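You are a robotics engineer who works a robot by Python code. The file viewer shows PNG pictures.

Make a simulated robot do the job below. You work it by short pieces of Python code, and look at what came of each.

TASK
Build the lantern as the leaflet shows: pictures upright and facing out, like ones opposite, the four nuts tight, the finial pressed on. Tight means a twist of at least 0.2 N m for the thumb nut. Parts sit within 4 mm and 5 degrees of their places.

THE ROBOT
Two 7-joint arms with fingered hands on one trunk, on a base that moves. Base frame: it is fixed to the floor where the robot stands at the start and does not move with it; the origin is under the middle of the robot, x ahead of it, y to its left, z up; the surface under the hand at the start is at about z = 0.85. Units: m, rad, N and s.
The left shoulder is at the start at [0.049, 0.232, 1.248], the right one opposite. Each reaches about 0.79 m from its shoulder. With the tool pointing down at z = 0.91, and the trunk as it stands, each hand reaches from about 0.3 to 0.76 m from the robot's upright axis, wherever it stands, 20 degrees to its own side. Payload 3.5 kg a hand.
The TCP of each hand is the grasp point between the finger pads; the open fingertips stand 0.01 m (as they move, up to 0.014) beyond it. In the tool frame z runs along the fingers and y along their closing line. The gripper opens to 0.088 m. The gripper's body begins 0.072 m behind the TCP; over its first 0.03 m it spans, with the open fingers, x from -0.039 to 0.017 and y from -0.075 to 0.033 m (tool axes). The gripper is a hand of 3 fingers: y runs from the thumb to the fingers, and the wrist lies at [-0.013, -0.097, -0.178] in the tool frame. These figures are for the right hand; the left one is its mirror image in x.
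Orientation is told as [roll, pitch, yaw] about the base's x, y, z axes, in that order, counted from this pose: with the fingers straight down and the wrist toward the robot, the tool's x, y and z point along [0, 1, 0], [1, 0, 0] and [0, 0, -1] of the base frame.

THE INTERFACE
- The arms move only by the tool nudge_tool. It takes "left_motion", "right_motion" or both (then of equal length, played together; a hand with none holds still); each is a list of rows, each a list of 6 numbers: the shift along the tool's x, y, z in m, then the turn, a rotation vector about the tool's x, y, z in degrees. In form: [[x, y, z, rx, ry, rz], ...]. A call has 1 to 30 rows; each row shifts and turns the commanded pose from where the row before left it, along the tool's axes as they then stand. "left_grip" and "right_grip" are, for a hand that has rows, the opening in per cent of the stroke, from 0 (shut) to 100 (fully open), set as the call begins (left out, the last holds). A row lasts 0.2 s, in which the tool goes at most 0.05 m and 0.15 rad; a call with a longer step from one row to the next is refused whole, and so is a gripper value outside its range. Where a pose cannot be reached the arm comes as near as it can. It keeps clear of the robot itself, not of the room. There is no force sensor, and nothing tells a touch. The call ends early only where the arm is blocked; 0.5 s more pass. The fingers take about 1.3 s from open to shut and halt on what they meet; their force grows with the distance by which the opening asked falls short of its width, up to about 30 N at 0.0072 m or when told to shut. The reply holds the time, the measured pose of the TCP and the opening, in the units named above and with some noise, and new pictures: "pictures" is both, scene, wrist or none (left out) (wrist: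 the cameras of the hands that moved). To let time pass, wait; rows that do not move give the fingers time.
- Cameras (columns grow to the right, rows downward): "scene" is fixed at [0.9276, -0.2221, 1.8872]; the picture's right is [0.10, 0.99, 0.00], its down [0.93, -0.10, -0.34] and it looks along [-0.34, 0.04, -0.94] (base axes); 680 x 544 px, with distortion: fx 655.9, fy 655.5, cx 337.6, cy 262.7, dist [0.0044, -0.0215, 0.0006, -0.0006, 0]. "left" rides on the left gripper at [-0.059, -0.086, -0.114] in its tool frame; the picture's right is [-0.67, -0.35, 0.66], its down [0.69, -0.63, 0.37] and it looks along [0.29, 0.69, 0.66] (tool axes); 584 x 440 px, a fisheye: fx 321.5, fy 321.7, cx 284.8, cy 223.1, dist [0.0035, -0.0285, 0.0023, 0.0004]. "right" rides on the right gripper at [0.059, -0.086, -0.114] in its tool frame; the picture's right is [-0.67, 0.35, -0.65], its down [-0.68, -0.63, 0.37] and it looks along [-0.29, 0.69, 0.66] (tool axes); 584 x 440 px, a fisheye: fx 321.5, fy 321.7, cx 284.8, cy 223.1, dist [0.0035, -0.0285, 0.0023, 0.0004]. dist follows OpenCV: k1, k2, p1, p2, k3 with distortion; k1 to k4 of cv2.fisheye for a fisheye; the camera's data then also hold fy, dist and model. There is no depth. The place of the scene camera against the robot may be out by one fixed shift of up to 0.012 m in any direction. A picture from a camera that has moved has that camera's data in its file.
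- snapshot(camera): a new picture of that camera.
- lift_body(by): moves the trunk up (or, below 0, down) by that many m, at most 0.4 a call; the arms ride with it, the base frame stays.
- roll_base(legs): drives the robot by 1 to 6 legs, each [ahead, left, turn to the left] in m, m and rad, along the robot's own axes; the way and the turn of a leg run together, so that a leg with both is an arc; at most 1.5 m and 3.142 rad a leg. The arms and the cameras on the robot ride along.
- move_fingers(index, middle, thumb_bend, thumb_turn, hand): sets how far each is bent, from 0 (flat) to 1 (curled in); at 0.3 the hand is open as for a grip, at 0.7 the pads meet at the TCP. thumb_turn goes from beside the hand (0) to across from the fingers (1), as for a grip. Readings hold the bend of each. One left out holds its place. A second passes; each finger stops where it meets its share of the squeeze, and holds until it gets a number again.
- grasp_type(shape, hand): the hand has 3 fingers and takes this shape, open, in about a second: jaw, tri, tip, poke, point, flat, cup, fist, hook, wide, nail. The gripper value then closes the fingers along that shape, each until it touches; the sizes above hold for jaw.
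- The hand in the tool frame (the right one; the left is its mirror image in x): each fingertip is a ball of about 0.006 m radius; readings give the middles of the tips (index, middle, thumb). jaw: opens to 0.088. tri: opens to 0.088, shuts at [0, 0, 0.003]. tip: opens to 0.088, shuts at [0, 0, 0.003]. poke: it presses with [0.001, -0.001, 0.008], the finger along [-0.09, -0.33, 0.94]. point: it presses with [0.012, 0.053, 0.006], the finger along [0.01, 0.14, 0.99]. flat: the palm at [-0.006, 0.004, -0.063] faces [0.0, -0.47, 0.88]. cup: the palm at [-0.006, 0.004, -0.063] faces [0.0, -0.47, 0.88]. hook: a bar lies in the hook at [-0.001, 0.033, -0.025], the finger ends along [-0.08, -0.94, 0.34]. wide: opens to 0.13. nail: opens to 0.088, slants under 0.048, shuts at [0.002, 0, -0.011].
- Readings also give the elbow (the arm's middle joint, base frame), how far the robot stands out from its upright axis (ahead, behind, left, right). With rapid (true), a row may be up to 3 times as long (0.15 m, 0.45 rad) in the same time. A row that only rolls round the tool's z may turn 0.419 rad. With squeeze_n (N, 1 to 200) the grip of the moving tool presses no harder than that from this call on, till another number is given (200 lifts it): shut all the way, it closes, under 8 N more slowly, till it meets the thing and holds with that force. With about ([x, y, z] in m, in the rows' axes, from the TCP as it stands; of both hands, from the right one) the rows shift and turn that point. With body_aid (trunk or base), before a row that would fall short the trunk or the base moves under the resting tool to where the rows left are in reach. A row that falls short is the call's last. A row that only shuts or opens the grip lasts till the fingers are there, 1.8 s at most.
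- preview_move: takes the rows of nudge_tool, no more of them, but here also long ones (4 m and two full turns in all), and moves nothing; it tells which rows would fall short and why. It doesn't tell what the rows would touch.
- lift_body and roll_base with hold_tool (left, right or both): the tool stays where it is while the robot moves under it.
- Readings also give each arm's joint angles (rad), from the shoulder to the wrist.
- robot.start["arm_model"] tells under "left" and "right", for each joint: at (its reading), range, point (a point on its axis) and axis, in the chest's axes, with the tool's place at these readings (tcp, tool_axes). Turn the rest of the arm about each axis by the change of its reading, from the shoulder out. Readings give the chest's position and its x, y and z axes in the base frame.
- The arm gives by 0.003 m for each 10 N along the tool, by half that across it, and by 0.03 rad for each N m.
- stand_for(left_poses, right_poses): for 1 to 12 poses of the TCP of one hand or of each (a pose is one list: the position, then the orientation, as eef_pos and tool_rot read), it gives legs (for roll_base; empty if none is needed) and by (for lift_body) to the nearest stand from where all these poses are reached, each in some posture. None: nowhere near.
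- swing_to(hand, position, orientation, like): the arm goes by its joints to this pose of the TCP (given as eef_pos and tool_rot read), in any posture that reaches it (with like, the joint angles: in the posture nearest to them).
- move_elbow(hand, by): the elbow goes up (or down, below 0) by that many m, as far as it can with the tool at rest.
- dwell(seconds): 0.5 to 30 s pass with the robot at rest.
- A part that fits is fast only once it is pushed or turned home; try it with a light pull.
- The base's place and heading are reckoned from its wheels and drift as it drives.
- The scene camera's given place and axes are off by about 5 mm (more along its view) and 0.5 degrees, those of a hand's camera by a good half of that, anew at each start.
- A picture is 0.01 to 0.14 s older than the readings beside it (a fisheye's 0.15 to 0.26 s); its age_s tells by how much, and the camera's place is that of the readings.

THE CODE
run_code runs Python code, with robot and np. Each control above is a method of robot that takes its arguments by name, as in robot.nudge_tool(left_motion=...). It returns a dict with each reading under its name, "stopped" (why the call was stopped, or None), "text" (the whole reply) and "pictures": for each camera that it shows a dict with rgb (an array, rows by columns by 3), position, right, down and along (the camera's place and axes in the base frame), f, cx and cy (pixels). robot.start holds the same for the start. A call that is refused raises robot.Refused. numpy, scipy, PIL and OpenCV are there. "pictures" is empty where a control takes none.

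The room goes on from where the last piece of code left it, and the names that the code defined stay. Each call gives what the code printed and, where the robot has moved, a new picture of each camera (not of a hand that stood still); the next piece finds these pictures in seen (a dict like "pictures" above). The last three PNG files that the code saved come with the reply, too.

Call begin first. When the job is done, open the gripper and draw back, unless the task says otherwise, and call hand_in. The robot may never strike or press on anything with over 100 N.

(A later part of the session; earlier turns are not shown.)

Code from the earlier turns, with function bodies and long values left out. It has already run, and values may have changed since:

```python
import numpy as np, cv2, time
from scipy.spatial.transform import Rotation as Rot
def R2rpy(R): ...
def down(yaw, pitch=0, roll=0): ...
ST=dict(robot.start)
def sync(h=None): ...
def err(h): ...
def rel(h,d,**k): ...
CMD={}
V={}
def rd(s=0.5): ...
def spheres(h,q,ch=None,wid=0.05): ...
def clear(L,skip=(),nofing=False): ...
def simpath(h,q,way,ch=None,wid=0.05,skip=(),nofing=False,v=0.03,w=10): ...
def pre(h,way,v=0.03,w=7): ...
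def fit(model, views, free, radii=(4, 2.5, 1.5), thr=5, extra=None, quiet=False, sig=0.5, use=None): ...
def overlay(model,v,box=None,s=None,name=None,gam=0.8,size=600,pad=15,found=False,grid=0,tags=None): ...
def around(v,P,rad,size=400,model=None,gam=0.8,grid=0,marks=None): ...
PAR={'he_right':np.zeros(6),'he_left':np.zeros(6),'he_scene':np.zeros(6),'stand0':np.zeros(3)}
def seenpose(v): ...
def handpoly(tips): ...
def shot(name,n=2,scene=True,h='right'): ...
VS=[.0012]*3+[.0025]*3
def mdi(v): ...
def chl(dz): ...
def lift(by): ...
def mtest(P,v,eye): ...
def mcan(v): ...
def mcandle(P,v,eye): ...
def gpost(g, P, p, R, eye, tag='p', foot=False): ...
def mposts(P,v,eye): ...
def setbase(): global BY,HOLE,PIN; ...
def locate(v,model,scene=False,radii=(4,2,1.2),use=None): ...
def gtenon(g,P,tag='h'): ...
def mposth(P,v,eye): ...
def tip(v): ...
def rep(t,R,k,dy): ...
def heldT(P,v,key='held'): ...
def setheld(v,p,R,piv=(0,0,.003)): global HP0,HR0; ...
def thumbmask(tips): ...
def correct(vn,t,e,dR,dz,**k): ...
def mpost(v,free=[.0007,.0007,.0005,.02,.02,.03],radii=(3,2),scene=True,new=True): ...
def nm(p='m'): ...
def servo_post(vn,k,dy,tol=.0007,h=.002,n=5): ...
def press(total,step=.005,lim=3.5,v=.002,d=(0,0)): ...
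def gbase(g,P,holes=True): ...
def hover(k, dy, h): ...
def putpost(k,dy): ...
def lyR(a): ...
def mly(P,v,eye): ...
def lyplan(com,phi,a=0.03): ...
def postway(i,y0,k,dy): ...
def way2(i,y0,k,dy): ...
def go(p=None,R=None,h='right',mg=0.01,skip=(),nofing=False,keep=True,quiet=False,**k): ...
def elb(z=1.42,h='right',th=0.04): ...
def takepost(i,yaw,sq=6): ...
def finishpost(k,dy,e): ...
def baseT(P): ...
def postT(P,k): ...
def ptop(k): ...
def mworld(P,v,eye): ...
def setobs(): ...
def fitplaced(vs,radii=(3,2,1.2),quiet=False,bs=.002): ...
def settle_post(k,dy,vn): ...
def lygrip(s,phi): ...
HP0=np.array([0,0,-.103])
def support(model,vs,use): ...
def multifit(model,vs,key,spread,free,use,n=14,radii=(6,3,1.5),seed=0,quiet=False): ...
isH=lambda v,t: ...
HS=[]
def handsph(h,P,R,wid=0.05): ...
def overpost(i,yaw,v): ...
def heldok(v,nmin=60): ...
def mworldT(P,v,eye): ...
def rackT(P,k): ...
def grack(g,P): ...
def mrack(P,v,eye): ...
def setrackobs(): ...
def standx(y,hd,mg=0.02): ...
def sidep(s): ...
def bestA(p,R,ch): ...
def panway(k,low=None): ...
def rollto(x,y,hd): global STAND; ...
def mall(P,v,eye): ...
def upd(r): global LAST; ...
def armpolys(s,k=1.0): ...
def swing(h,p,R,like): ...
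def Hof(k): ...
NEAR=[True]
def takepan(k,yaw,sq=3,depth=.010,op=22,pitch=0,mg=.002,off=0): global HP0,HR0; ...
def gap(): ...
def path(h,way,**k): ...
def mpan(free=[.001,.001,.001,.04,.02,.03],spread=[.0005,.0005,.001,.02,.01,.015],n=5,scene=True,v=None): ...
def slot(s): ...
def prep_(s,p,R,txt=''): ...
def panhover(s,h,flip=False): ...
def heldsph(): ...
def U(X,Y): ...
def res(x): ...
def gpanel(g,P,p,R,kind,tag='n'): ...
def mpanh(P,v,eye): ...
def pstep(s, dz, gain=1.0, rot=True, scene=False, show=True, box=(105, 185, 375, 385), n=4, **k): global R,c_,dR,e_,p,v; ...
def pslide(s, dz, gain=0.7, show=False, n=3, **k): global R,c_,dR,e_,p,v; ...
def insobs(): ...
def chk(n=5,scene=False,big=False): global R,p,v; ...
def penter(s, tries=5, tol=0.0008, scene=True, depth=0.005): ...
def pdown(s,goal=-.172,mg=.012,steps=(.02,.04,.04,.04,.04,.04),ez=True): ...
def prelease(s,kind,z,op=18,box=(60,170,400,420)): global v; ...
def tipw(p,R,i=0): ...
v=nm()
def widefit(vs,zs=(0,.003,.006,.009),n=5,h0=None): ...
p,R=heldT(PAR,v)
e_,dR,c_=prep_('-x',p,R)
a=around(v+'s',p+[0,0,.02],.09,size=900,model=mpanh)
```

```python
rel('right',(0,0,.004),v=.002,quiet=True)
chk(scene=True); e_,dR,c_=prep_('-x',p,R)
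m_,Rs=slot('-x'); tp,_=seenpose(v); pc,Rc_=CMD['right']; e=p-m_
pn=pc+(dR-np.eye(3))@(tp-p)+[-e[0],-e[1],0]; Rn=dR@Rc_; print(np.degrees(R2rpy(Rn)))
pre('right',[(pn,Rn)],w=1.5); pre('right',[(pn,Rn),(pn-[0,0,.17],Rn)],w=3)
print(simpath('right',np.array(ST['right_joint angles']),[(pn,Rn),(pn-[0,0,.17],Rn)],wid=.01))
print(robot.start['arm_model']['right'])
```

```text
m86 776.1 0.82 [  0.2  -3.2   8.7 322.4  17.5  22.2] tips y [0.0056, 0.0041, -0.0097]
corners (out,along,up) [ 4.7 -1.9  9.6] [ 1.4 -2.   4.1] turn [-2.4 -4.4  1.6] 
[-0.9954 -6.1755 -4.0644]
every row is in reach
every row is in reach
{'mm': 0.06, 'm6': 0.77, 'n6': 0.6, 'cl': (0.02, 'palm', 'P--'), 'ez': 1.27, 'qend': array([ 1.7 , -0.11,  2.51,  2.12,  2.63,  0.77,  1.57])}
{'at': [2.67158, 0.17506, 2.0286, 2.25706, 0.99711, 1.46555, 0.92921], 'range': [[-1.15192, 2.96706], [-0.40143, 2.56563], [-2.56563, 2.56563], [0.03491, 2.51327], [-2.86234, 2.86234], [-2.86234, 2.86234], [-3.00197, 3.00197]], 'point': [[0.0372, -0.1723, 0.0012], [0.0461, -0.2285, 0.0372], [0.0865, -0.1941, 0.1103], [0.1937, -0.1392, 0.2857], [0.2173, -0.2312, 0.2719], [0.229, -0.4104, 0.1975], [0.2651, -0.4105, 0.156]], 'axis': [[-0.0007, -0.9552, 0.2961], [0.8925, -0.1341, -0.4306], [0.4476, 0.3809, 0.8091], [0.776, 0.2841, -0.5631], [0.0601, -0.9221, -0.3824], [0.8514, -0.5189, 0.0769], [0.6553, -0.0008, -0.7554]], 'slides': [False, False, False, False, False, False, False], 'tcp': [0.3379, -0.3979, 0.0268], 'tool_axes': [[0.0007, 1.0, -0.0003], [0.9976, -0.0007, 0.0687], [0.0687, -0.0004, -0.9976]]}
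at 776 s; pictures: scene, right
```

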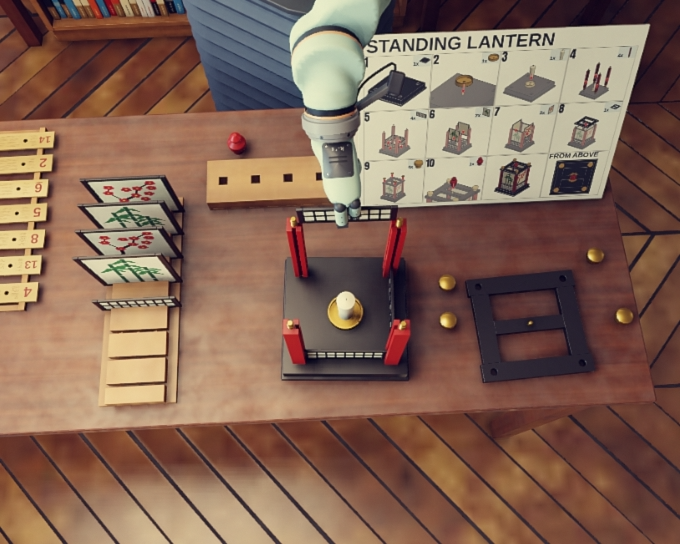

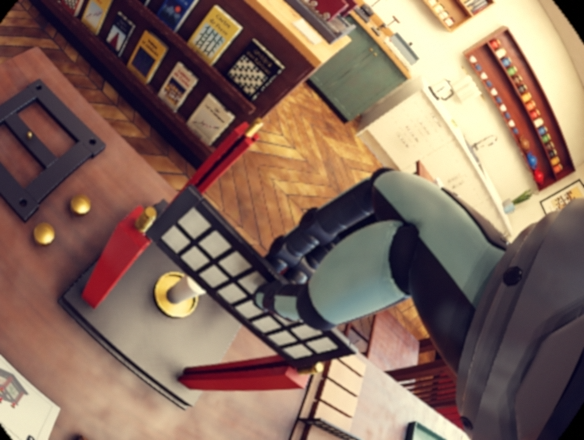

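```python
_pstep=pstep
def pstep(s,dz,**k):
    k.setdefault('w',1.0); return _pstep(s,dz,**k)
pstep('-x',0,scene=True,show=False)
pstep('-x',-(c_[:,2].min()-.004),gain=.8,scene=True,show=False)
```

```text
778.5 err [-1.3  0.7 -0.4] gap 0.0138
m87 0.83 [  0.2  -3.5   8.2 360.6  42.  -20.6]
corners (out,along,up) [ 4.  -1.2  9.7] [-1.5 -1.3  6.3] turn [-1.5 -1.9  2.5] 
779.9 err [-0.8  0.6  1.8] gap 0.0127
m88 0.81 [  0.2  -2.8   8.9 214.8   4.4  38.9]
corners (out,along,up) [-5.5 -0.3  7. ] [-3.8 -0.3  8.5] turn [ 0.7  6.5 -0.8]
at 780 s; pictures: scene, right
```

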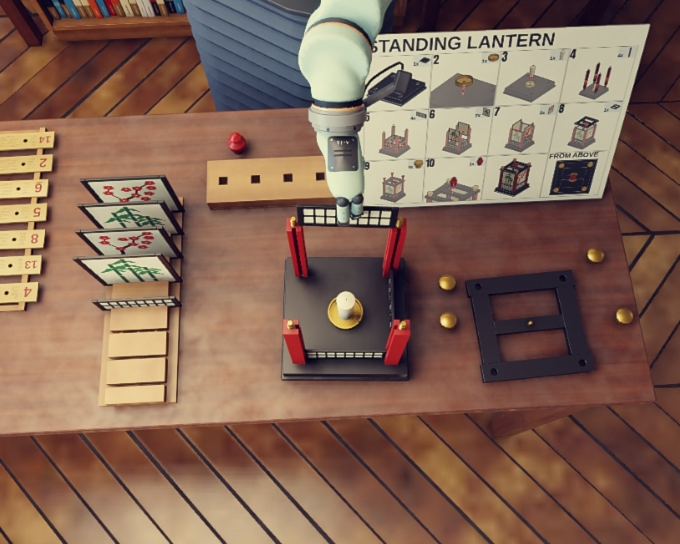

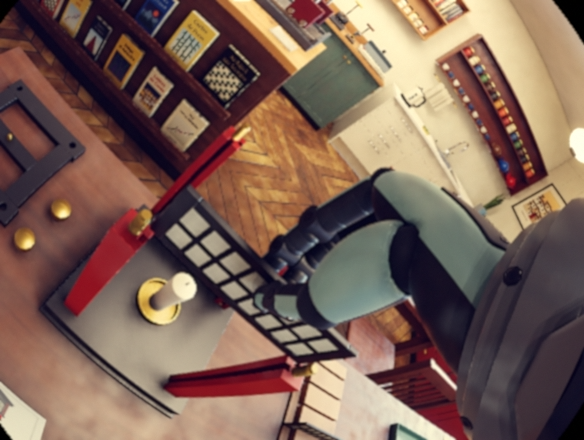

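```python
pstep('-x',0,scene=True,show=False)
pstep('-x',-(c_[:,2].min()-.004),gain=.8,scene=True,show=False)
if np.abs(c_[:,0]).max()<.0025: print(penter('-x'))
```

```text
782.3 err [-1.4  1.3  2. ] gap 0.0128
m89 0.84 [  0.2  -2.6   8.4 255.2  -5.1  -1.5]
corners (out,along,up) [ 4.6 -0.2  7.3] [-1.2 -0.3  8.8] turn [ 0.7 -2.2  2.6] 
783.8 err [-0.2  0.4  3.4] gap 0.0128
m90 0.85 [  0.1  -2.4   8.6 259.4  -7.1  -0.6]
corners (out,along,up) [1.1 0.2 5.9] [1.3 0.2 5.7] turn [-0.1 -0.8 -0.1] 
785.4 err [-0.3  0.8  1.5] gap 0.0144
m91 0.82 [  0.3  -2.3   8.7 253.4  -4.    3.6]
corners (out,along,up) [-1.  -0.5  0.4] [-0.1 -0.5 -0.1] turn [-0.2  0.6 -0.4] 
786.5 err [-1.   0.5  2.1] gap 0.0144
m92 0.83 [  0.3  -2.2   8.8 251.4  -6.6   6.7]
corners (out,along,up) [-0.4  0.5  1.8] [-0.5  0.5  2.2] turn [0.2 0.2 0. ] 
788.0 err [-2.3 -0.1  2.2] gap 0.0144
m93 0.82 [  0.3  -2.1   8.9 239.9  -9.9   4.6]
corners (out,along,up) [ 0.6 -0.3 -5.6] [ 0.3 -0.3 -4.9] turn [0.3 0.9 0.1] 
True
at 788 s; pictures: scene, right, a.png
```

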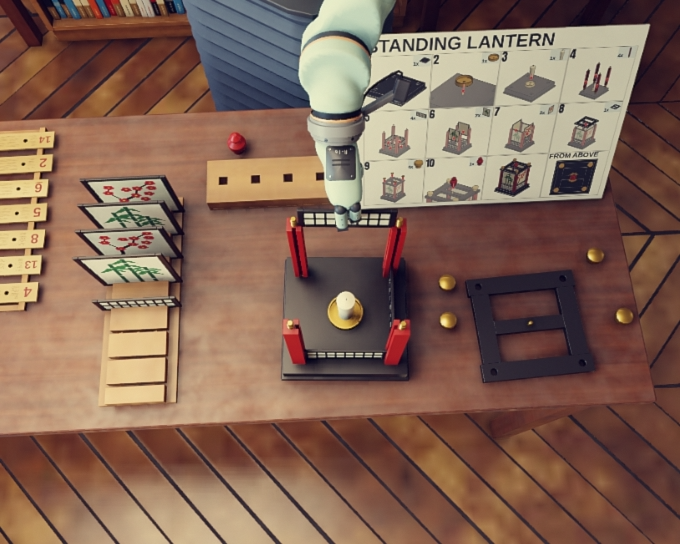

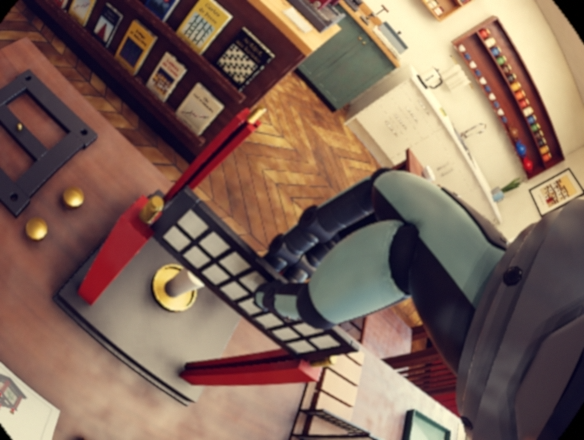

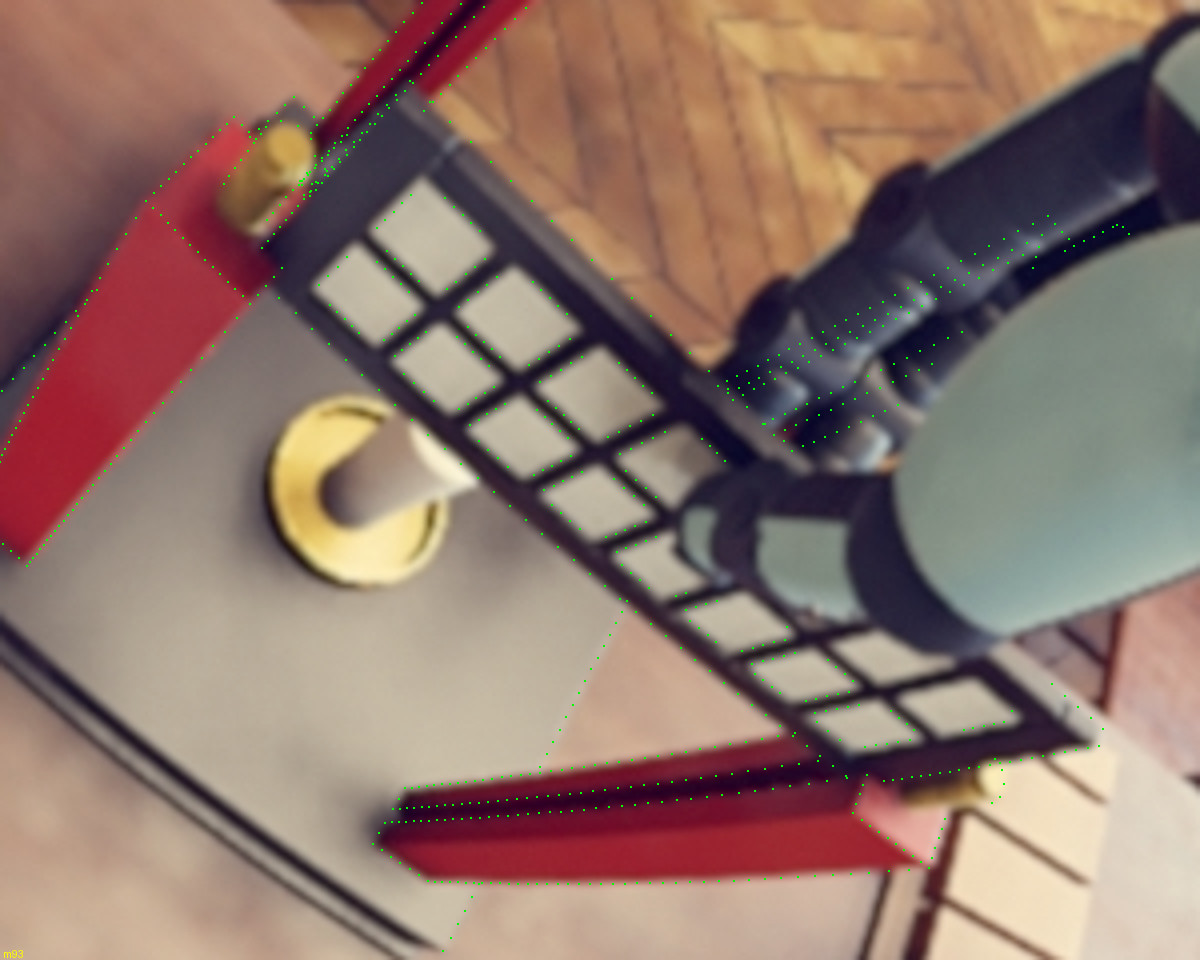

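```python
ok=pdown('-x',goal=-.18,ez=False); print(ST['right_joint angles'],ST['right_elbow'])
```

```text
m94 789.8 err [-0.3  2.   1.5] 0.85 [  0.2  -2.1   9.1 259.2  -8.6   6.4] top [-0.8 -0.8 19.4]
corners (out,along,up) [ -0.6  -0.6 -25.9] [ -0.6  -0.6 -25.3] turn [ 0.3 -0.2  0. ] 
m95 791.9 err [-2.6  3.9  3.3] 0.89 [  0.2  -1.8   9.4 250.9 -12.3   7.1] top [ -0.1  -1.2 -20.8]
corners (out,along,up) [  0.   -1.1 -66. ] [ -0.1  -1.1 -65.5] turn [ 0.2 -0.1  0.1] 
m96 793.9 err [-3.2  4.7  1.4] 0.85 [  0.2  -1.6   9.5 236.1  -8.6   5.7] top [  1.8  -0.1 -63.1]
corners (out,along,up) [   1.3    0.1 -108.3] [   0.7    0.1 -107.8] turn [0.2 1.1 0.3] 
m97 796.0 err [-4.7  5.2  1.3] 0.88 [  0.3  -1.5   9.3 233.6  -5.9   4.4] top [   1.8   -1.4 -102.7]
corners (out,along,up) [   1.    -1.4 -147.7] [   0.6   -1.4 -147.7] turn [-0.   1.3  0.2] 
m98 798.3 err [-4.6  6.4  1.5] 0.86 [ -0.1  -1.5   9.3 234.8 -23.3   5.8] top [   0.    -2.2 -135.7]
corners (out,along,up) [  -0.8   -1.5 -181.7] [  -0.9   -1.5 -179.7] turn [0.9 1.1 0.1] 
bottom at -180.7 (0.018, 'palm', 'P--')
[1.717, -0.04, 2.566, 2.086, 2.588, 0.754, 1.566] [0.3083, -0.0153, 1.2836]
at 798 s; pictures: scene, right
```

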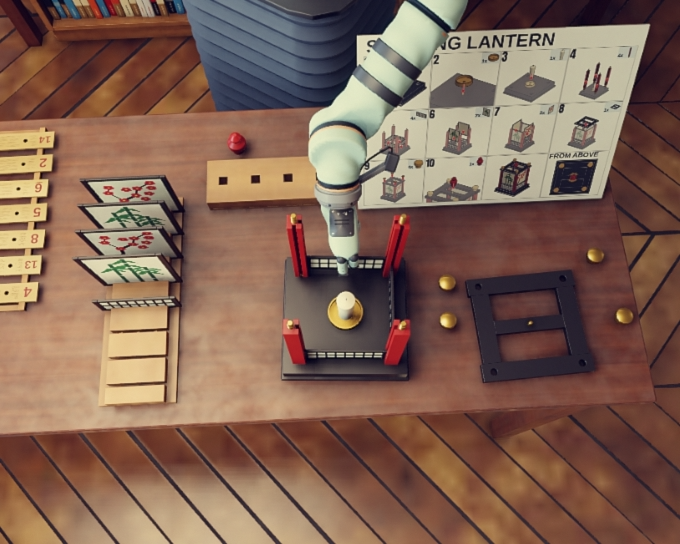

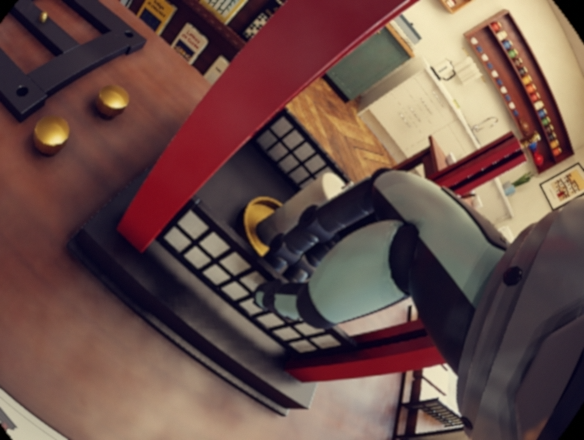

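```python
print(err('right'))
prelease('-x','L',0.,op=16,box=(100,150,420,420))
sync('right')
for i in range(4):
    rel('right',(0,0,.03 if i<2 else .07),v=.012,quiet=True); print(err('right'),clear(spheres('right',np.array(ST['right_joint angles']),wid=.016)))
v=nm(); shot(v,2); V[v]['polys']=handpoly(V[v]['tips']); fit(mpanh,[v],{'v_'+v:VS},quiet=True)
fitplaced([v,v+'s'],radii=(5,3,2,1.2))
print(ST['right_joint angles'])
```

```text
(array([-4.6046,  6.4467,  1.4634]), array([1.7712, 1.2278, 2.5791]))
r at [ 0.5878 -0.1699  0.9405] [ 0.3 -2.5 -5.3] err [-4.2  6.4  1.3] [1.8 1.2 2.6] w 0.0122 t 799.5
(array([-2.4,  0.3, -0.8]), array([-0.1657,  0.0728,  0.0498])) (0.018, 'palm', 'P--')
(array([-0.1,  0.3, -0.4]), array([ 0.0054,  0.057 , -0.1146])) (0.021, 'palm', 'P--')
(array([-0.4,  2.8,  1.4]), array([ 0.0054,  0.057 , -0.1146])) (0.046, 'fing', 'P--')
(array([-0.5,  2.3,  2.7]), array([-0.1246, -0.1035, -0.0052])) (0.069, 'fing', 'P--')
base [ 657.0327 -178.4406] -5.79
++ foot [0.6 0.1 0.9] top [-0.5  0.4  0.9] yaw 0.4
+- foot [ 0.3 -0.   0.4] top [-0.4 -0.1  0.4] yaw 0.6
-+ foot [ 0.2 -0.3  1.9] top [-0.6 -0.1  1.9] yaw -0.7
-- foot [ 0.3 -0.3  1. ] top [-0.4 -0.4  1. ] yaw 0.1
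[2.417, 0.227, 2.512, 2.265, 2.046, 0.401, 1.693]
at 806 s; pictures: scene, right, a.png
```

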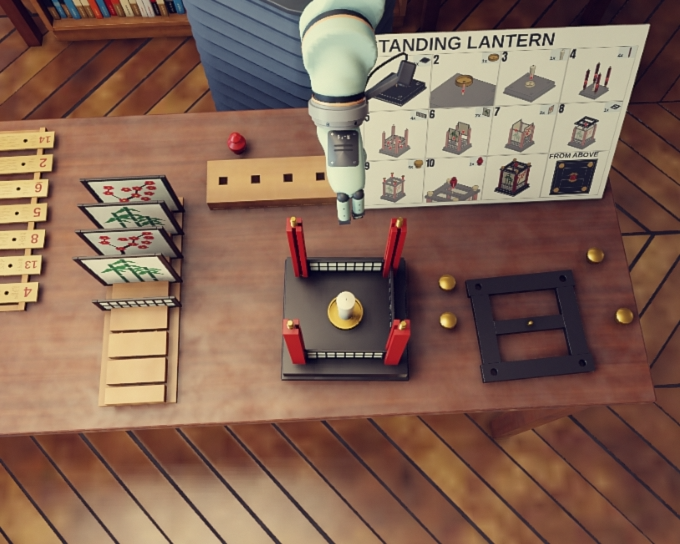

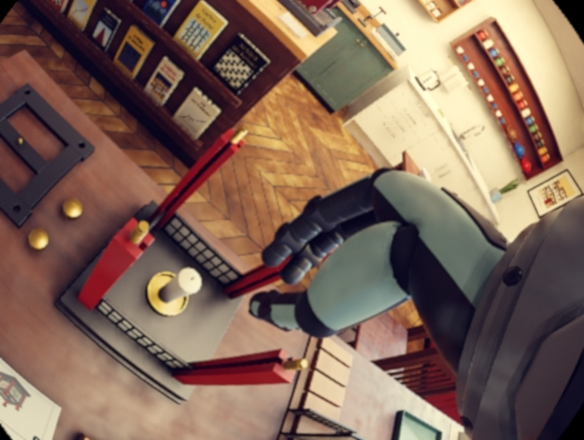

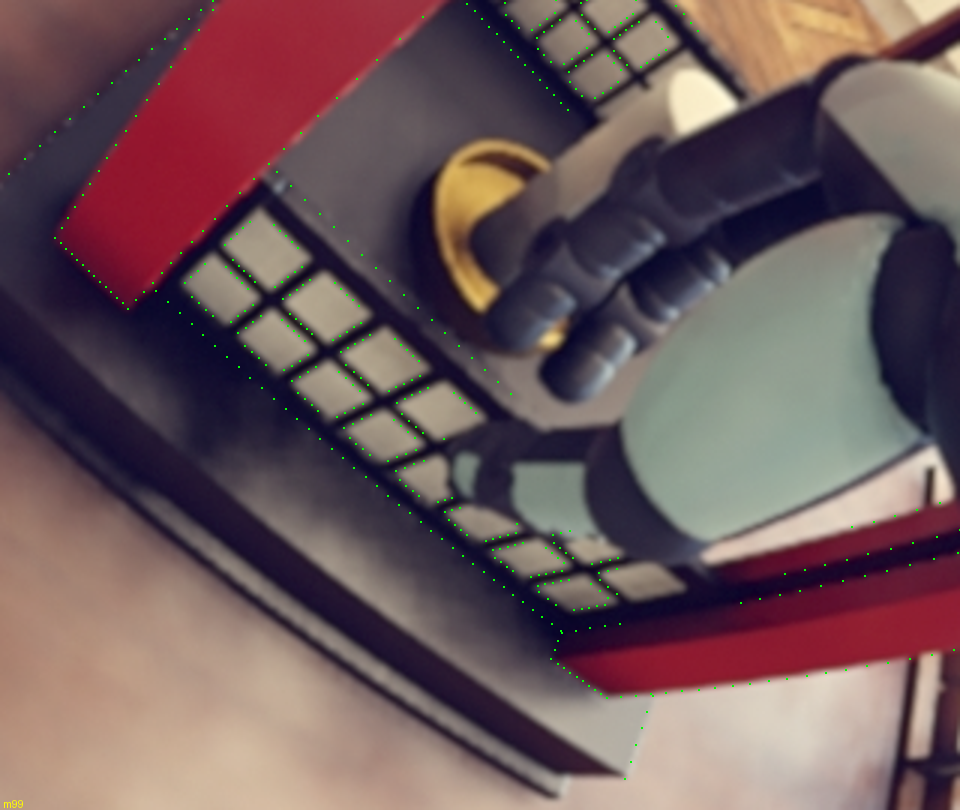

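```python
q_=np.array(ST['right_joint angles']); pk,Rk=rackT(PAR,'L0')
for pt in (16,19,22,25,28):
    Rt=down(-2.5,pt); tg=pk+[0,0,.05-.015]-Rt@np.array([0,0,.003])
    way=[(np.array([.6,-.37,1.16]),down(-2.5,10)),(np.r_[tg[:2],1.10],Rt),(tg,Rt)]
    o=simpath('right',q_,way,wid=.016,skip=('kL0',),ch=chl(-.06)); print(pt,o)
    L=spheres('right',o['qend'],ch=chl(-.06),wid=.016)
    print({nm_:clear([l for l in L if l[2]==nm_],('kL0',))[0] for nm_ in('wrist','flange','palm','cam','thumb','fing')})
```

```text
16 {'mm': 0.11, 'm6': 0.75, 'n6': 0.14, 'cl': (-0.006, 'palm', 'kN0'), 'ez': 1.35, 'qend': array([2.85, 1.76, 1.98, 1.6 , 1.11, 0.14, 1.47])}
{'wrist': 0.001, 'flange': 0.002, 'palm': -0.003, 'cam': 0.019, 'thumb': 0.01, 'fing': 0.049}
19 {'mm': 0.11, 'm6': 0.83, 'n6': 0.22, 'cl': (-0.0, 'palm', 'kN0'), 'ez': 1.34, 'qend': array([2.5 , 1.73, 2.27, 1.58, 0.83, 0.22, 1.76])}
{'wrist': 0.002, 'flange': 0.004, 'palm': -0.001, 'cam': 0.02, 'thumb': 0.01, 'fing': 0.045}
22 {'mm': 0.11, 'm6': 0.9, 'n6': 0.31, 'cl': (0.006, 'palm', 'kN0'), 'ez': 1.34, 'qend': array([2.27, 1.7 , 2.45, 1.54, 0.68, 0.31, 1.91])}
{'wrist': 0.006, 'flange': 0.008, 'palm': 0.006, 'cam': 0.021, 'thumb': 0.015, 'fing': 0.047}
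25 {'mm': 0.03, 'm6': 0.97, 'n6': 0.32, 'cl': (0.011, 'wrist', 'kN0'), 'ez': 1.34, 'qend': array([2.17, 1.69, 2.54, 1.5 , 0.47, 0.37, 2.09])}
{'wrist': 0.011, 'flange': 0.013, 'palm': 0.011, 'cam': 0.023, 'thumb': 0.017, 'fing': 0.046}
28 {'mm': 0.03, 'm6': 1.04, 'n6': 0.32, 'cl': (0.012, 'thumb', 'P--'), 'ez': 1.33, 'qend': array([2.25, 1.74, 2.54, 1.44, 0.07, 0.43, 2.42])}
{'wrist': 0.019, 'flange': 0.021, 'palm': 0.019, 'cam': 0.029, 'thumb': 0.022, 'fing': 0.048}
at 806 s; pictures: none, as the robot has not moved
```

```python
Rt=down(-2.5,26); tg=pk+[0,0,.05-.015]-Rt@np.array([0,0,.003])
go([.62,-.30,1.17],down(15,5),grip=18); go([.64,-.39,1.16],down(25,10),keep=False)
print(simpath('right',np.array(ST['right_joint angles']),[(np.r_[tg[:2],1.10],Rt),(tg,Rt)],wid=.016,skip=('kL0',),ch=chl(-.06)))
```

```text
r at [ 0.6197 -0.2995  1.1692] [-0.2  5.4 14.7] err [-0.3  0.5 -0.8] w 0.0138 q [2.5 0.7 2.2 2.1 1.4 0.7 1.3] elz 1.55 (0.154, 'palm', 'P--')
r at [ 0.6396 -0.3873  1.1597] [-0.3 10.4 24.8] err [-0.4  2.7 -0.3] w 0.0138 q [2.5 1.  2.  1.8 1.  0.9 1.2] elz 1.53 (9, '', '')
{'mm': 0.03, 'm6': 1.17, 'n6': 0.38, 'cl': (0.013, 'wrist', 'kN0'), 'ez': 1.34, 'qend': array([2.2 , 1.71, 2.54, 1.48, 0.31, 0.38, 2.23])}
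at 811 s; pictures: scene, right
```

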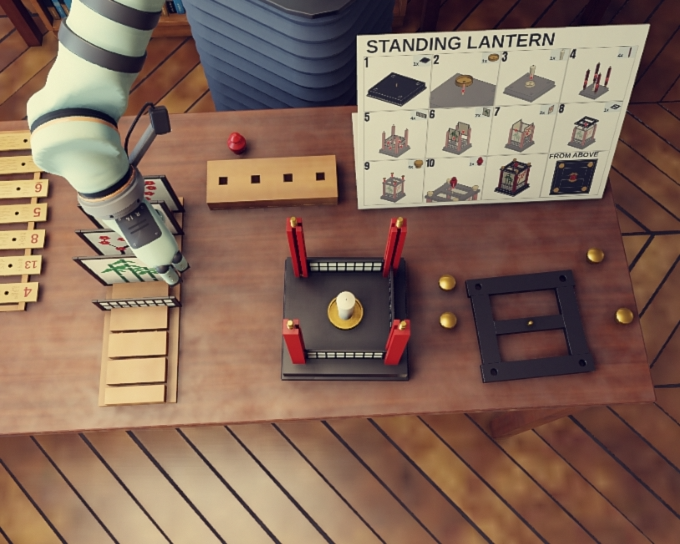

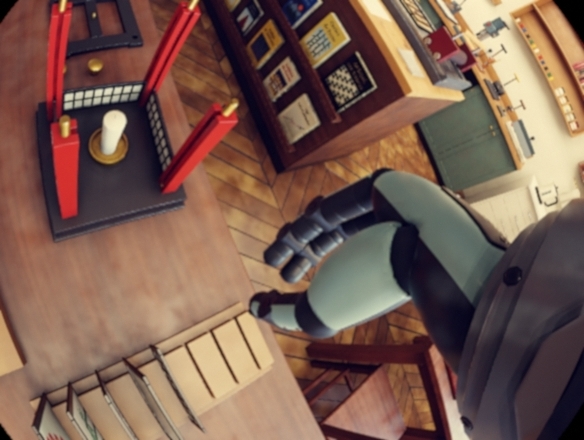

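```python
upd(robot.move_elbow(hand='right',by=-.1)); print(ST['right_joint angles'],ST['right_elbow'])
print(simpath('right',np.array(ST['right_joint angles']),[(np.r_[tg[:2],1.10],Rt),(tg,Rt)],wid=.016,skip=('kL0',),ch=chl(-.06)))
```

```text
[1.995, 0.801, 1.901, 1.857, 1.189, 1.531, 0.927] [0.4591, -0.1835, 1.4384]
{'mm': 0.13, 'm6': 1.63, 'n6': 1.25, 'cl': (0.013, 'wrist', 'kN0'), 'ez': 1.22, 'qend': array([1.33, 1.05, 2.44, 1.54, 1.4 , 1.25, 1.39])}
at 812 s; pictures: scene
```

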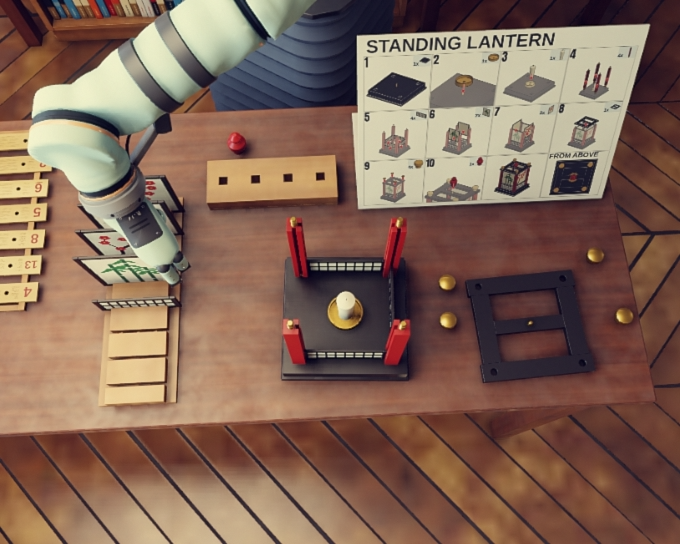

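```python
go(np.r_[tg[:2],1.10],Rt,keep=False); lift(-.06); go(tg+[0,0,.09],Rt,keep=False)
takepan('L0',-2.5,sq=4,depth=.015,op=18,pitch=26)
rel('right',(0,0,.008),v=.003,quiet=True)
v=nm(); shot(v,2,scene=True); V[v]['polys']=handpoly(V[v]['tips']); fit(mpanh,[v],{'v_'+v:VS},quiet=True,use=lambda v,t:t[:1]!='h'); V[v]['polys']=thumbmask(V[v]['tips'])
widefit([v,v+'s'],zs=(0,.002),n=4)
p,R=heldT(PAR,v); print(p,np.degrees(Rot.from_matrix(R).as_rotvec()),PAR['kL0'])
a=overlay(mpanh,v,box=(105,165,385,385),s=4,name='a.png')
```

```text
r at [ 0.6093 -0.5023  1.1011] [-0.1 26.2 -2.6] err [-0.7  2.3  1.1] w 0.0138 q [1.7 1.  2.  1.7 1.1 1.5 1.3] elz 1.36 (9, '', '')
lift None {} [-0.0025, -0.2017, 1.2157]
r at [ 0.6066 -0.5048  0.9849] [-0.3 26.2 -2.7] err [-3.4 -0.2  1.5] w 0.0138 q [1.3 0.9 2.1 1.7 1.3 1.8 1.2] elz 1.2 (0.064, 'upper', 'P--')
r at [ 0.6076 -0.5033  0.9282] [-0.3 26.4 -2.7] err [-2.2  1.3 -0.2] w 0.0138 q [1.2 0.9 2.2 1.6 1.4 1.7 1.3] elz 1.17 (0.027, 'palm', 'kN0')
m101 seen-cmd [-2.8 -0.3 -0.1] [-0.38  0.12  0.05] fit 427 0.47
r at [ 0.6096 -0.5024  0.8942] [-0.3 26.2 -2.7] err [-2.4  1.9  0.8] w 0.0138 q [1.1 0.9 2.3 1.6 1.5 1.7 1.3] elz 1.14 (0.012, 'palm', 'kN0')
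m102 seen-cmd [-1.6  0.4  0.1] [-0.34  0.28  0.01] fit 323 0.27
off [0.7 0.6 0.1]
r at [ 0.6101 -0.5027  0.8944] [-0.2 26.2 -2.6] err [-1.9  1.6  1. ] [-0.1  0.2  0. ] w 0.0035 t 821.4
0.0033 [[0.0067, 0.0069, 0.004], [-0.0077, 0.0069, 0.0039], [0.0003, -0.0085, 0.0026]]
0.7 [-0.7 -0.5  2.8 15.9 -1.7  1.4]
0.56 [ -0.8   0.6   6.9 -14.5  -2.7  -8.7]
[ 0.6079 -0.5052  0.8638] [-0.2033  0.3107 -2.5402] [ 0.6087 -0.5045  0.8557 -0.0455 -0.0063]
at 824 s; pictures: scene, right, left, a.png
```

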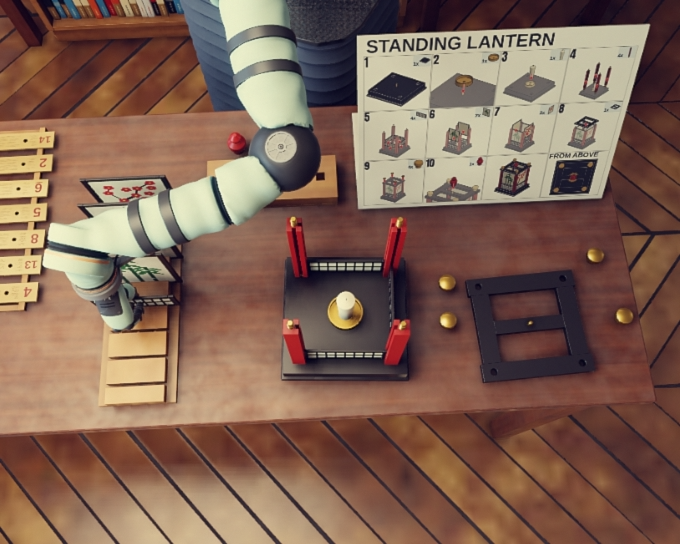

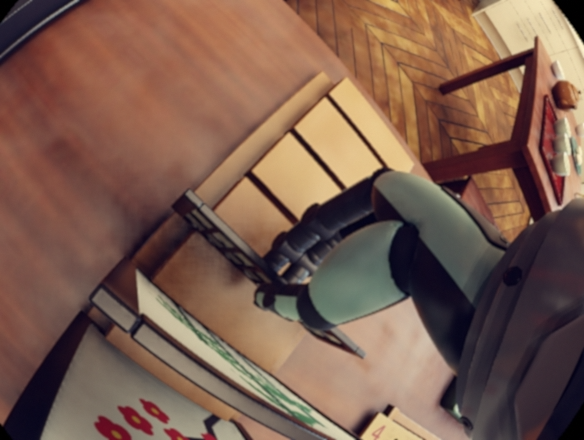

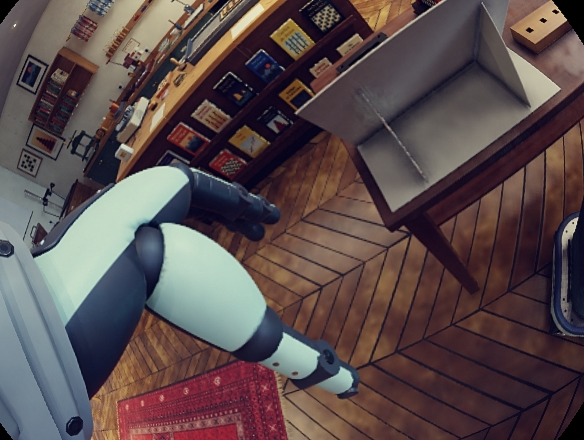

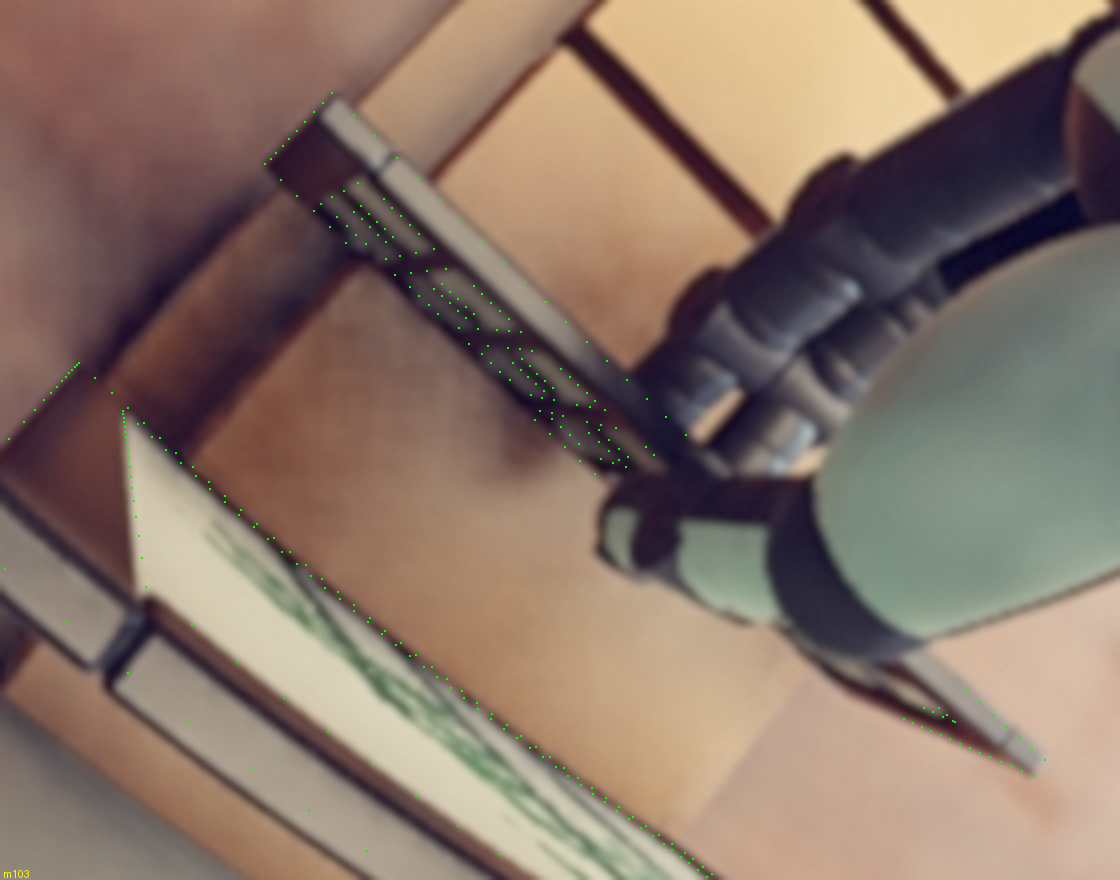

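```python
def chk(n=5,scene=False,big=False,lim=.65):
    global v,p,R
    h0=PAR['held'].copy(); k=2 if big else 1
    v=nm(); shot(v,1,scene=scene)
    _,p,R,su=mpan(free=[.001,.001,.002,.04,.02,.03],spread=np.array([.0003,.0005,.0015,.02,.01,.02])*k,n=n*k,scene=scene,v=v)
    if su<lim:
        h1=PAR['held'].copy(); s2=widefit([v]+[v+'s']*scene,h0=h0,n=4)
        if s2<su: PAR['held']=h1
        su=max(su,s2); p,R=heldT(PAR,v)
    print(v,ST['t'],round(su,2),(PAR['held']*1000).round(1),'tips y',[t[1] for t in ST['right_fingertips']]); return su
rel('right',(0,0,.03),v=.003,quiet=True); lift(.06); rd(1)
v=nm(); shot(v,2,scene=True); V[v]['polys']=handpoly(V[v]['tips']); fit(mpanh,[v],{'v_'+v:VS},quiet=True,use=lambda v,t:t[:1]!='h'); V[v]['polys']=thumbmask(V[v]['tips'])
best=[]
for rx in (.15,.3,.45):
    best.append((widefit([v],zs=(0,.003,.006),n=3,h0=[-.0005,-.0005,.003,rx,0,0]),PAR['held'].copy()))
PAR['held']=max(best,key=lambda b:b[0])[1]; print(PAR['held']*1000,ST['right_fingertips'])
a=overlay(mpanh,v,box=(105,165,385,385),s=4,name='a.png')
```

```text
lift None {} [-0.0086, -0.2147, 1.2795]
0.46 [-0.8 -0.1  0.7 97.3 -2.9 -8.1]
0.43 [ -0.7  -0.7   6.8 160.6   0.3 -10.8]
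0.4 [ -0.8  -0.2   7.7 160.1   6.4 -10.2]
0.56 [ -0.8  -0.9   0.6 355.4  -0.5 -11.4]
0.5 [ -0.7  -1.    4.  320.   -3.2 -10.7]
0.39 [ -0.7  -0.7   9.  290.5   1.3  -6.5]
0.86 [ -0.8  -0.8   2.4 474.2   0.6 -12.5]
0.86 [ -0.8  -0.7   2.5 475.    0.5 -12. ]
0.68 [ -0.7  -1.    5.8 423.9 -17.4  -0.4]
[ -0.7635  -0.7835   2.3977 474.2373   0.598  -12.5179] [[0.007, 0.0063, 0.0029], [-0.0077, 0.0063, 0.0029], [0.0003, -0.0085, 0.0026]]
at 829 s; pictures: scene, right, left, a.png
```

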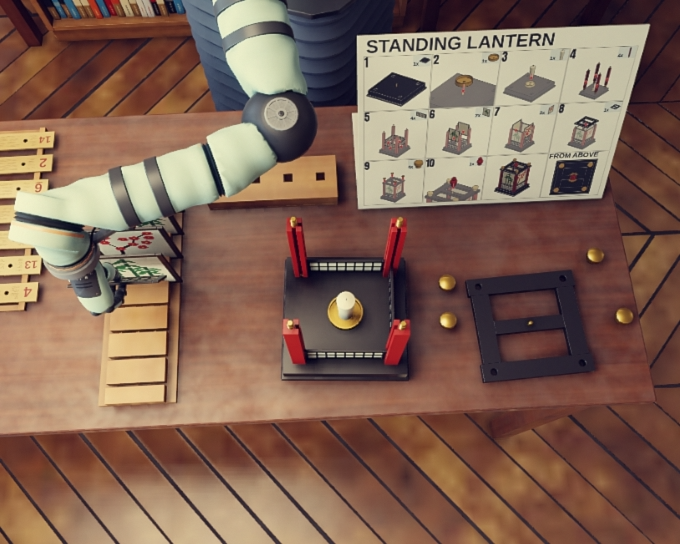

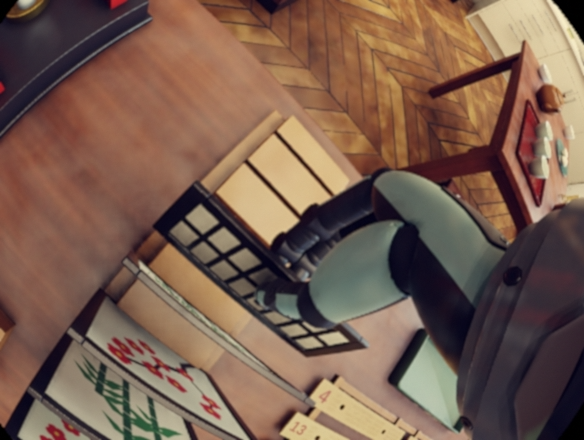

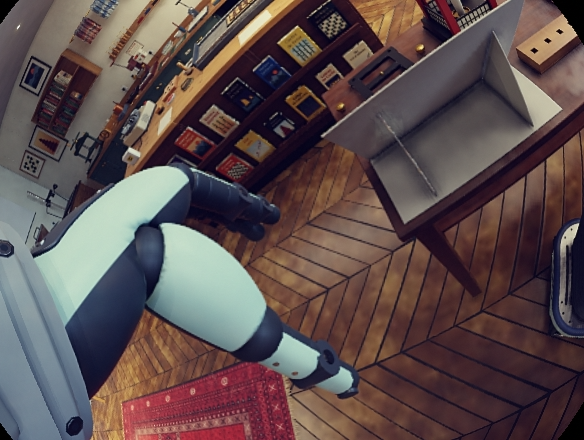

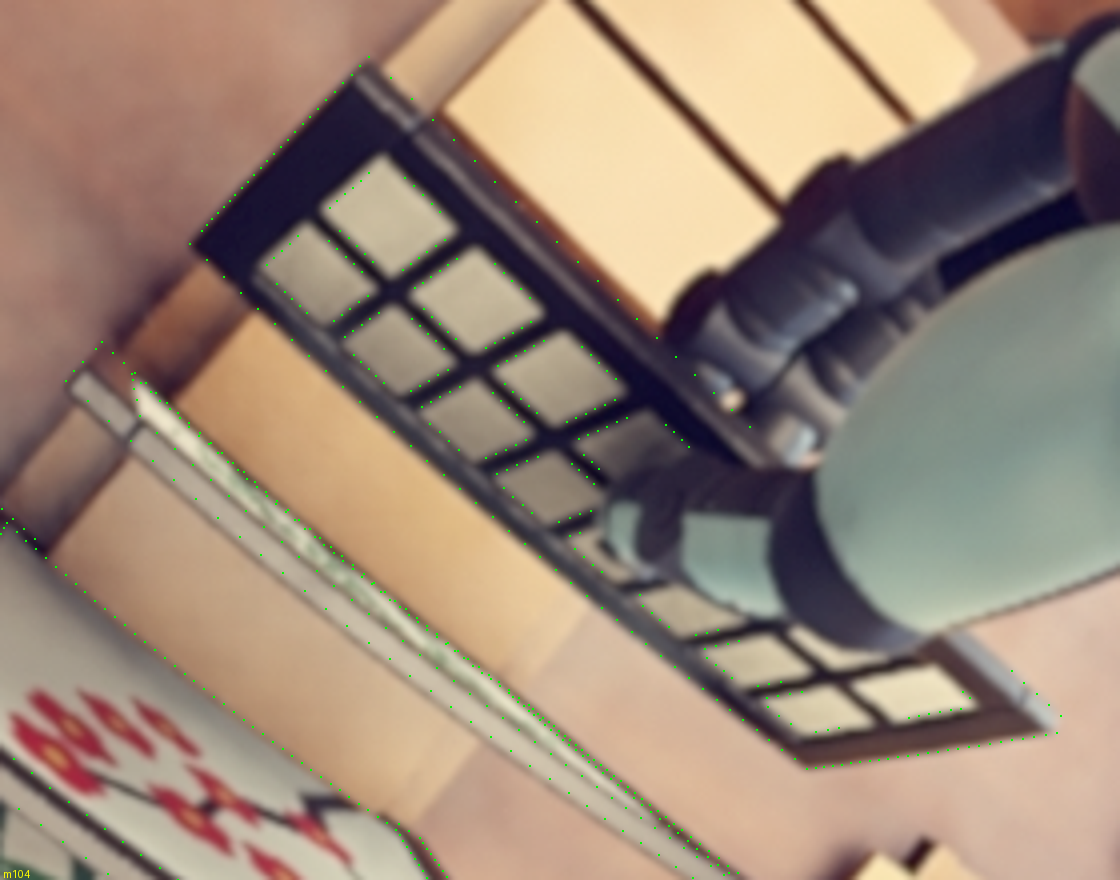

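```python
setheld(v,*heldT(PAR,v)); print(PAR['held'],HP0)
NEAR[0]=False; heldsph()
hp_,hR_=panhover('-y',.04,flip=True); print(hp_,np.degrees(R2rpy(hR_)))
go(CMD['right'][0]+[.01,0,.09],down(-2.5,20),v=.02,mg=.005)
go(np.array([.63,-.50,1.165]),down(0,5),v=.02)
go(np.array([.64,-.40,1.165]),down(45),v=.02)
go(np.r_[hp_[:2],1.165],hR_,v=.02)
chk(scene=True); hp_,hR_=panhover('-y',.026,flip=True); go(hp_,hR_,v=.006,mg=.003,w=2)
chk(scene=True); e_,dR,c_=prep_('-y',p,R)
a=overlay(mpanh,v,box=(85,165,385,405),s=3.5,name='a.png')
```

```text
[-0.0008 -0.0008  0.003   0.      0.      0.    ] [ 0.      0.     -0.0344]
[ 0.6489 -0.2475  1.1533] [-0.5461 -0.5494 83.7571]
r at [ 0.6186 -0.5042  1.0825] [-0.1 20.6 -2.7] err [-3.4  0.1  1.1] w 0.0017 q [2.1 1.2 2.1 1.7 1.1 1.  1.5] elz 1.44 (0.063, 'held', 'kN0')
r at [ 0.6282 -0.4976  1.1669] [-0.3  5.2 -0.2] err [-1.8  2.4  1.9] w 0.0009 q [2.3 1.1 1.8 1.8 1.3 1.1 1.2] elz 1.5 (0.144, 'held', 'kN0')
r at [ 0.639  -0.3982  1.1656] [ 0.3  0.5 44.7] err [-1.   1.8  0.6] w 0.0012 q [2.6 1.1 1.9 1.8 1.  1.2 0.7] elz 1.53 (0.117, 'held', 'P--')
r at [ 0.6491 -0.2459  1.1674] [-0.4 -0.2 83.6] err [0.2 1.6 2.4] w 0.0012 q [2.5 1.1 2.4 1.6 0.7 1.3 0.6] elz 1.52 (0.036, 'held', 'P--')
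m105 839.8 0.73 [-1.2 -0.5  3.4 47.3 16.1 -2.9] tips y [0.0063, 0.0058, -0.008]
r at [ 0.6476 -0.2467  1.1403] [-1.1 -3.2 83.5] err [-0.7  1.2  0.7] w 0.0012 q [2.5 1.1 2.4 1.7 0.7 1.2 0.5] elz 1.51 (0.01, 'held', 'P--')
m106 841.7 0.74 [-1.1 -0.6  3.2 48.9 17.5 -3.7] tips y [0.0063, 0.0058, -0.008]
corners (out,along,up) [-1.8 -1.3 27.3] [-1.7 -1.3 26.8] turn [-0.2 -0.1 -0.1]
at 842 s; pictures: scene, right, a.png
```

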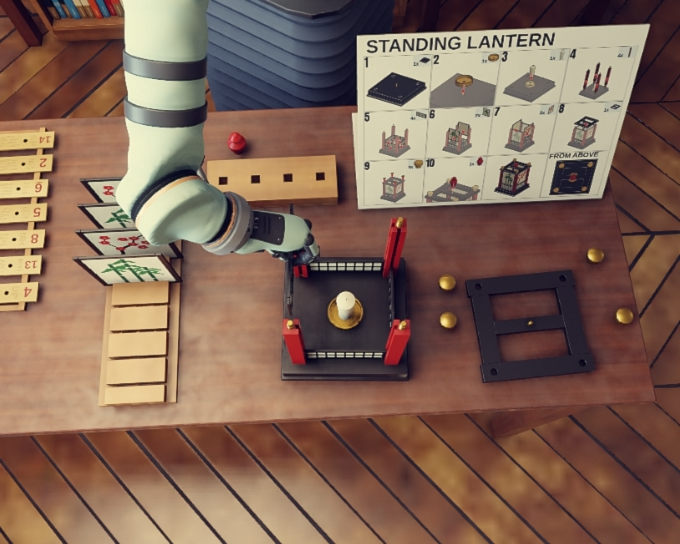

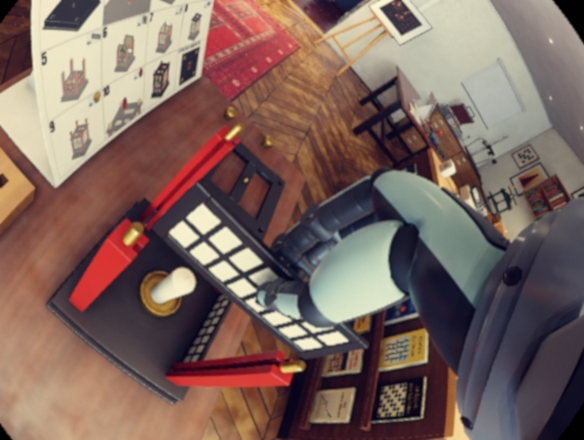

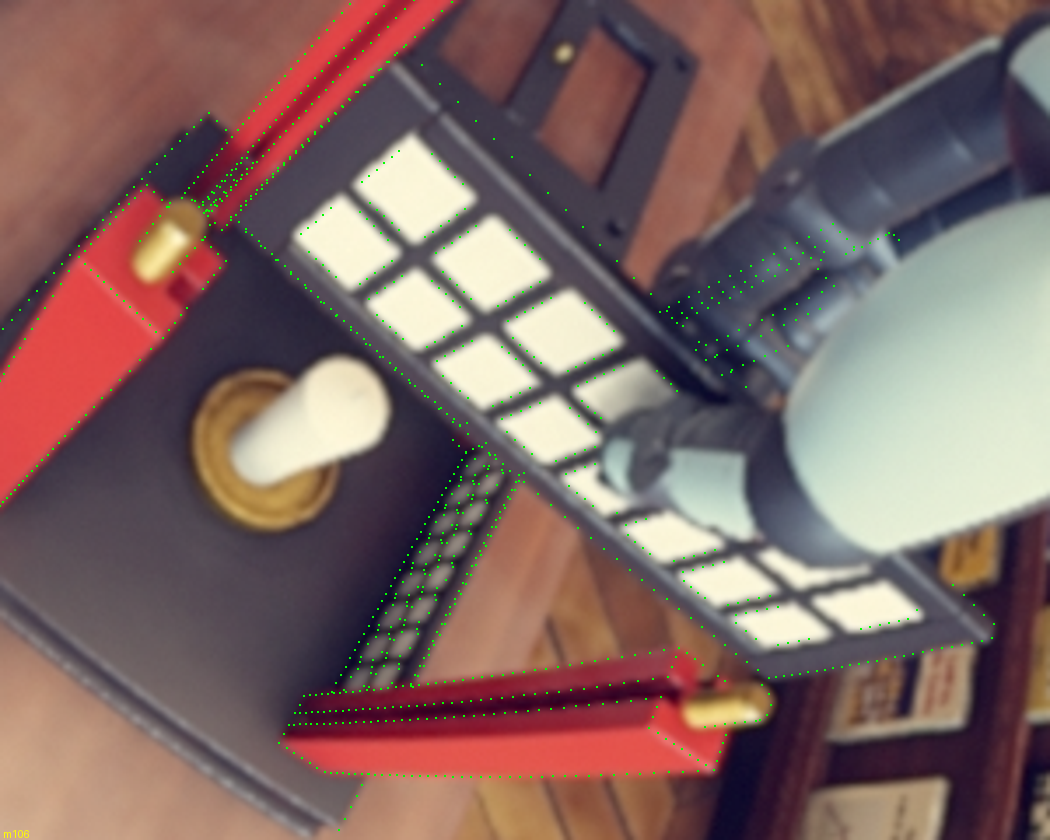

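```python
def papproach(s,scene=True):
    HS[:]=[]
    for i in range(4):
        pstep(s,-(c_[:,2].min()-.021),gain=.85,scene=scene,show=False,v=.003)
        if abs(e_[1])<.0007 and np.abs(c_[:,0]).max()<.0012: break
    h0=PAR['held'].copy()
    pstep(s,-(c_[:,2].min()-.004),gain=.5,rot=False,scene=scene,show=False,v=.003)
    if np.abs(PAR['held'][3:]-h0[3:]).max()>.035 or np.abs(c_[:,0]).max()>.003: print('touched?'); return False
    return penter(s,scene=scene)
print(papproach('-y'))
```

```text
843.0 err [-0.4  2.1 -0.1] gap 0.014
m107 0.74 [-1.1 -0.7  3.1 48.5 17.8 -3.7]
corners (out,along,up) [-0.4  0.1 20.9] [-0.2  0.1 20.3] turn [-0.2 -0.  -0.1] 
845.0 err [-1.5  2.9  0.1] gap 0.014
m108 0.76 [-1.1 -0.6  3.2 48.4 17.  -3.2]
corners (out,along,up) [-0.7 -0.8  4.2] [-0.5 -0.8  3.6] turn [-0.3 -0.  -0.1] 
847.0 err [-1.4  1.3  0.7] gap 0.014
m109 0.76 [-1.1 -0.7  3.2 48.3 17.  -3.1]
corners (out,along,up) [-0.3 -0.1 -4.1] [-0.1 -0.1 -4.8] turn [-0.3 -0.1 -0.1] 
True
at 847 s; pictures: scene, right, a.png
```

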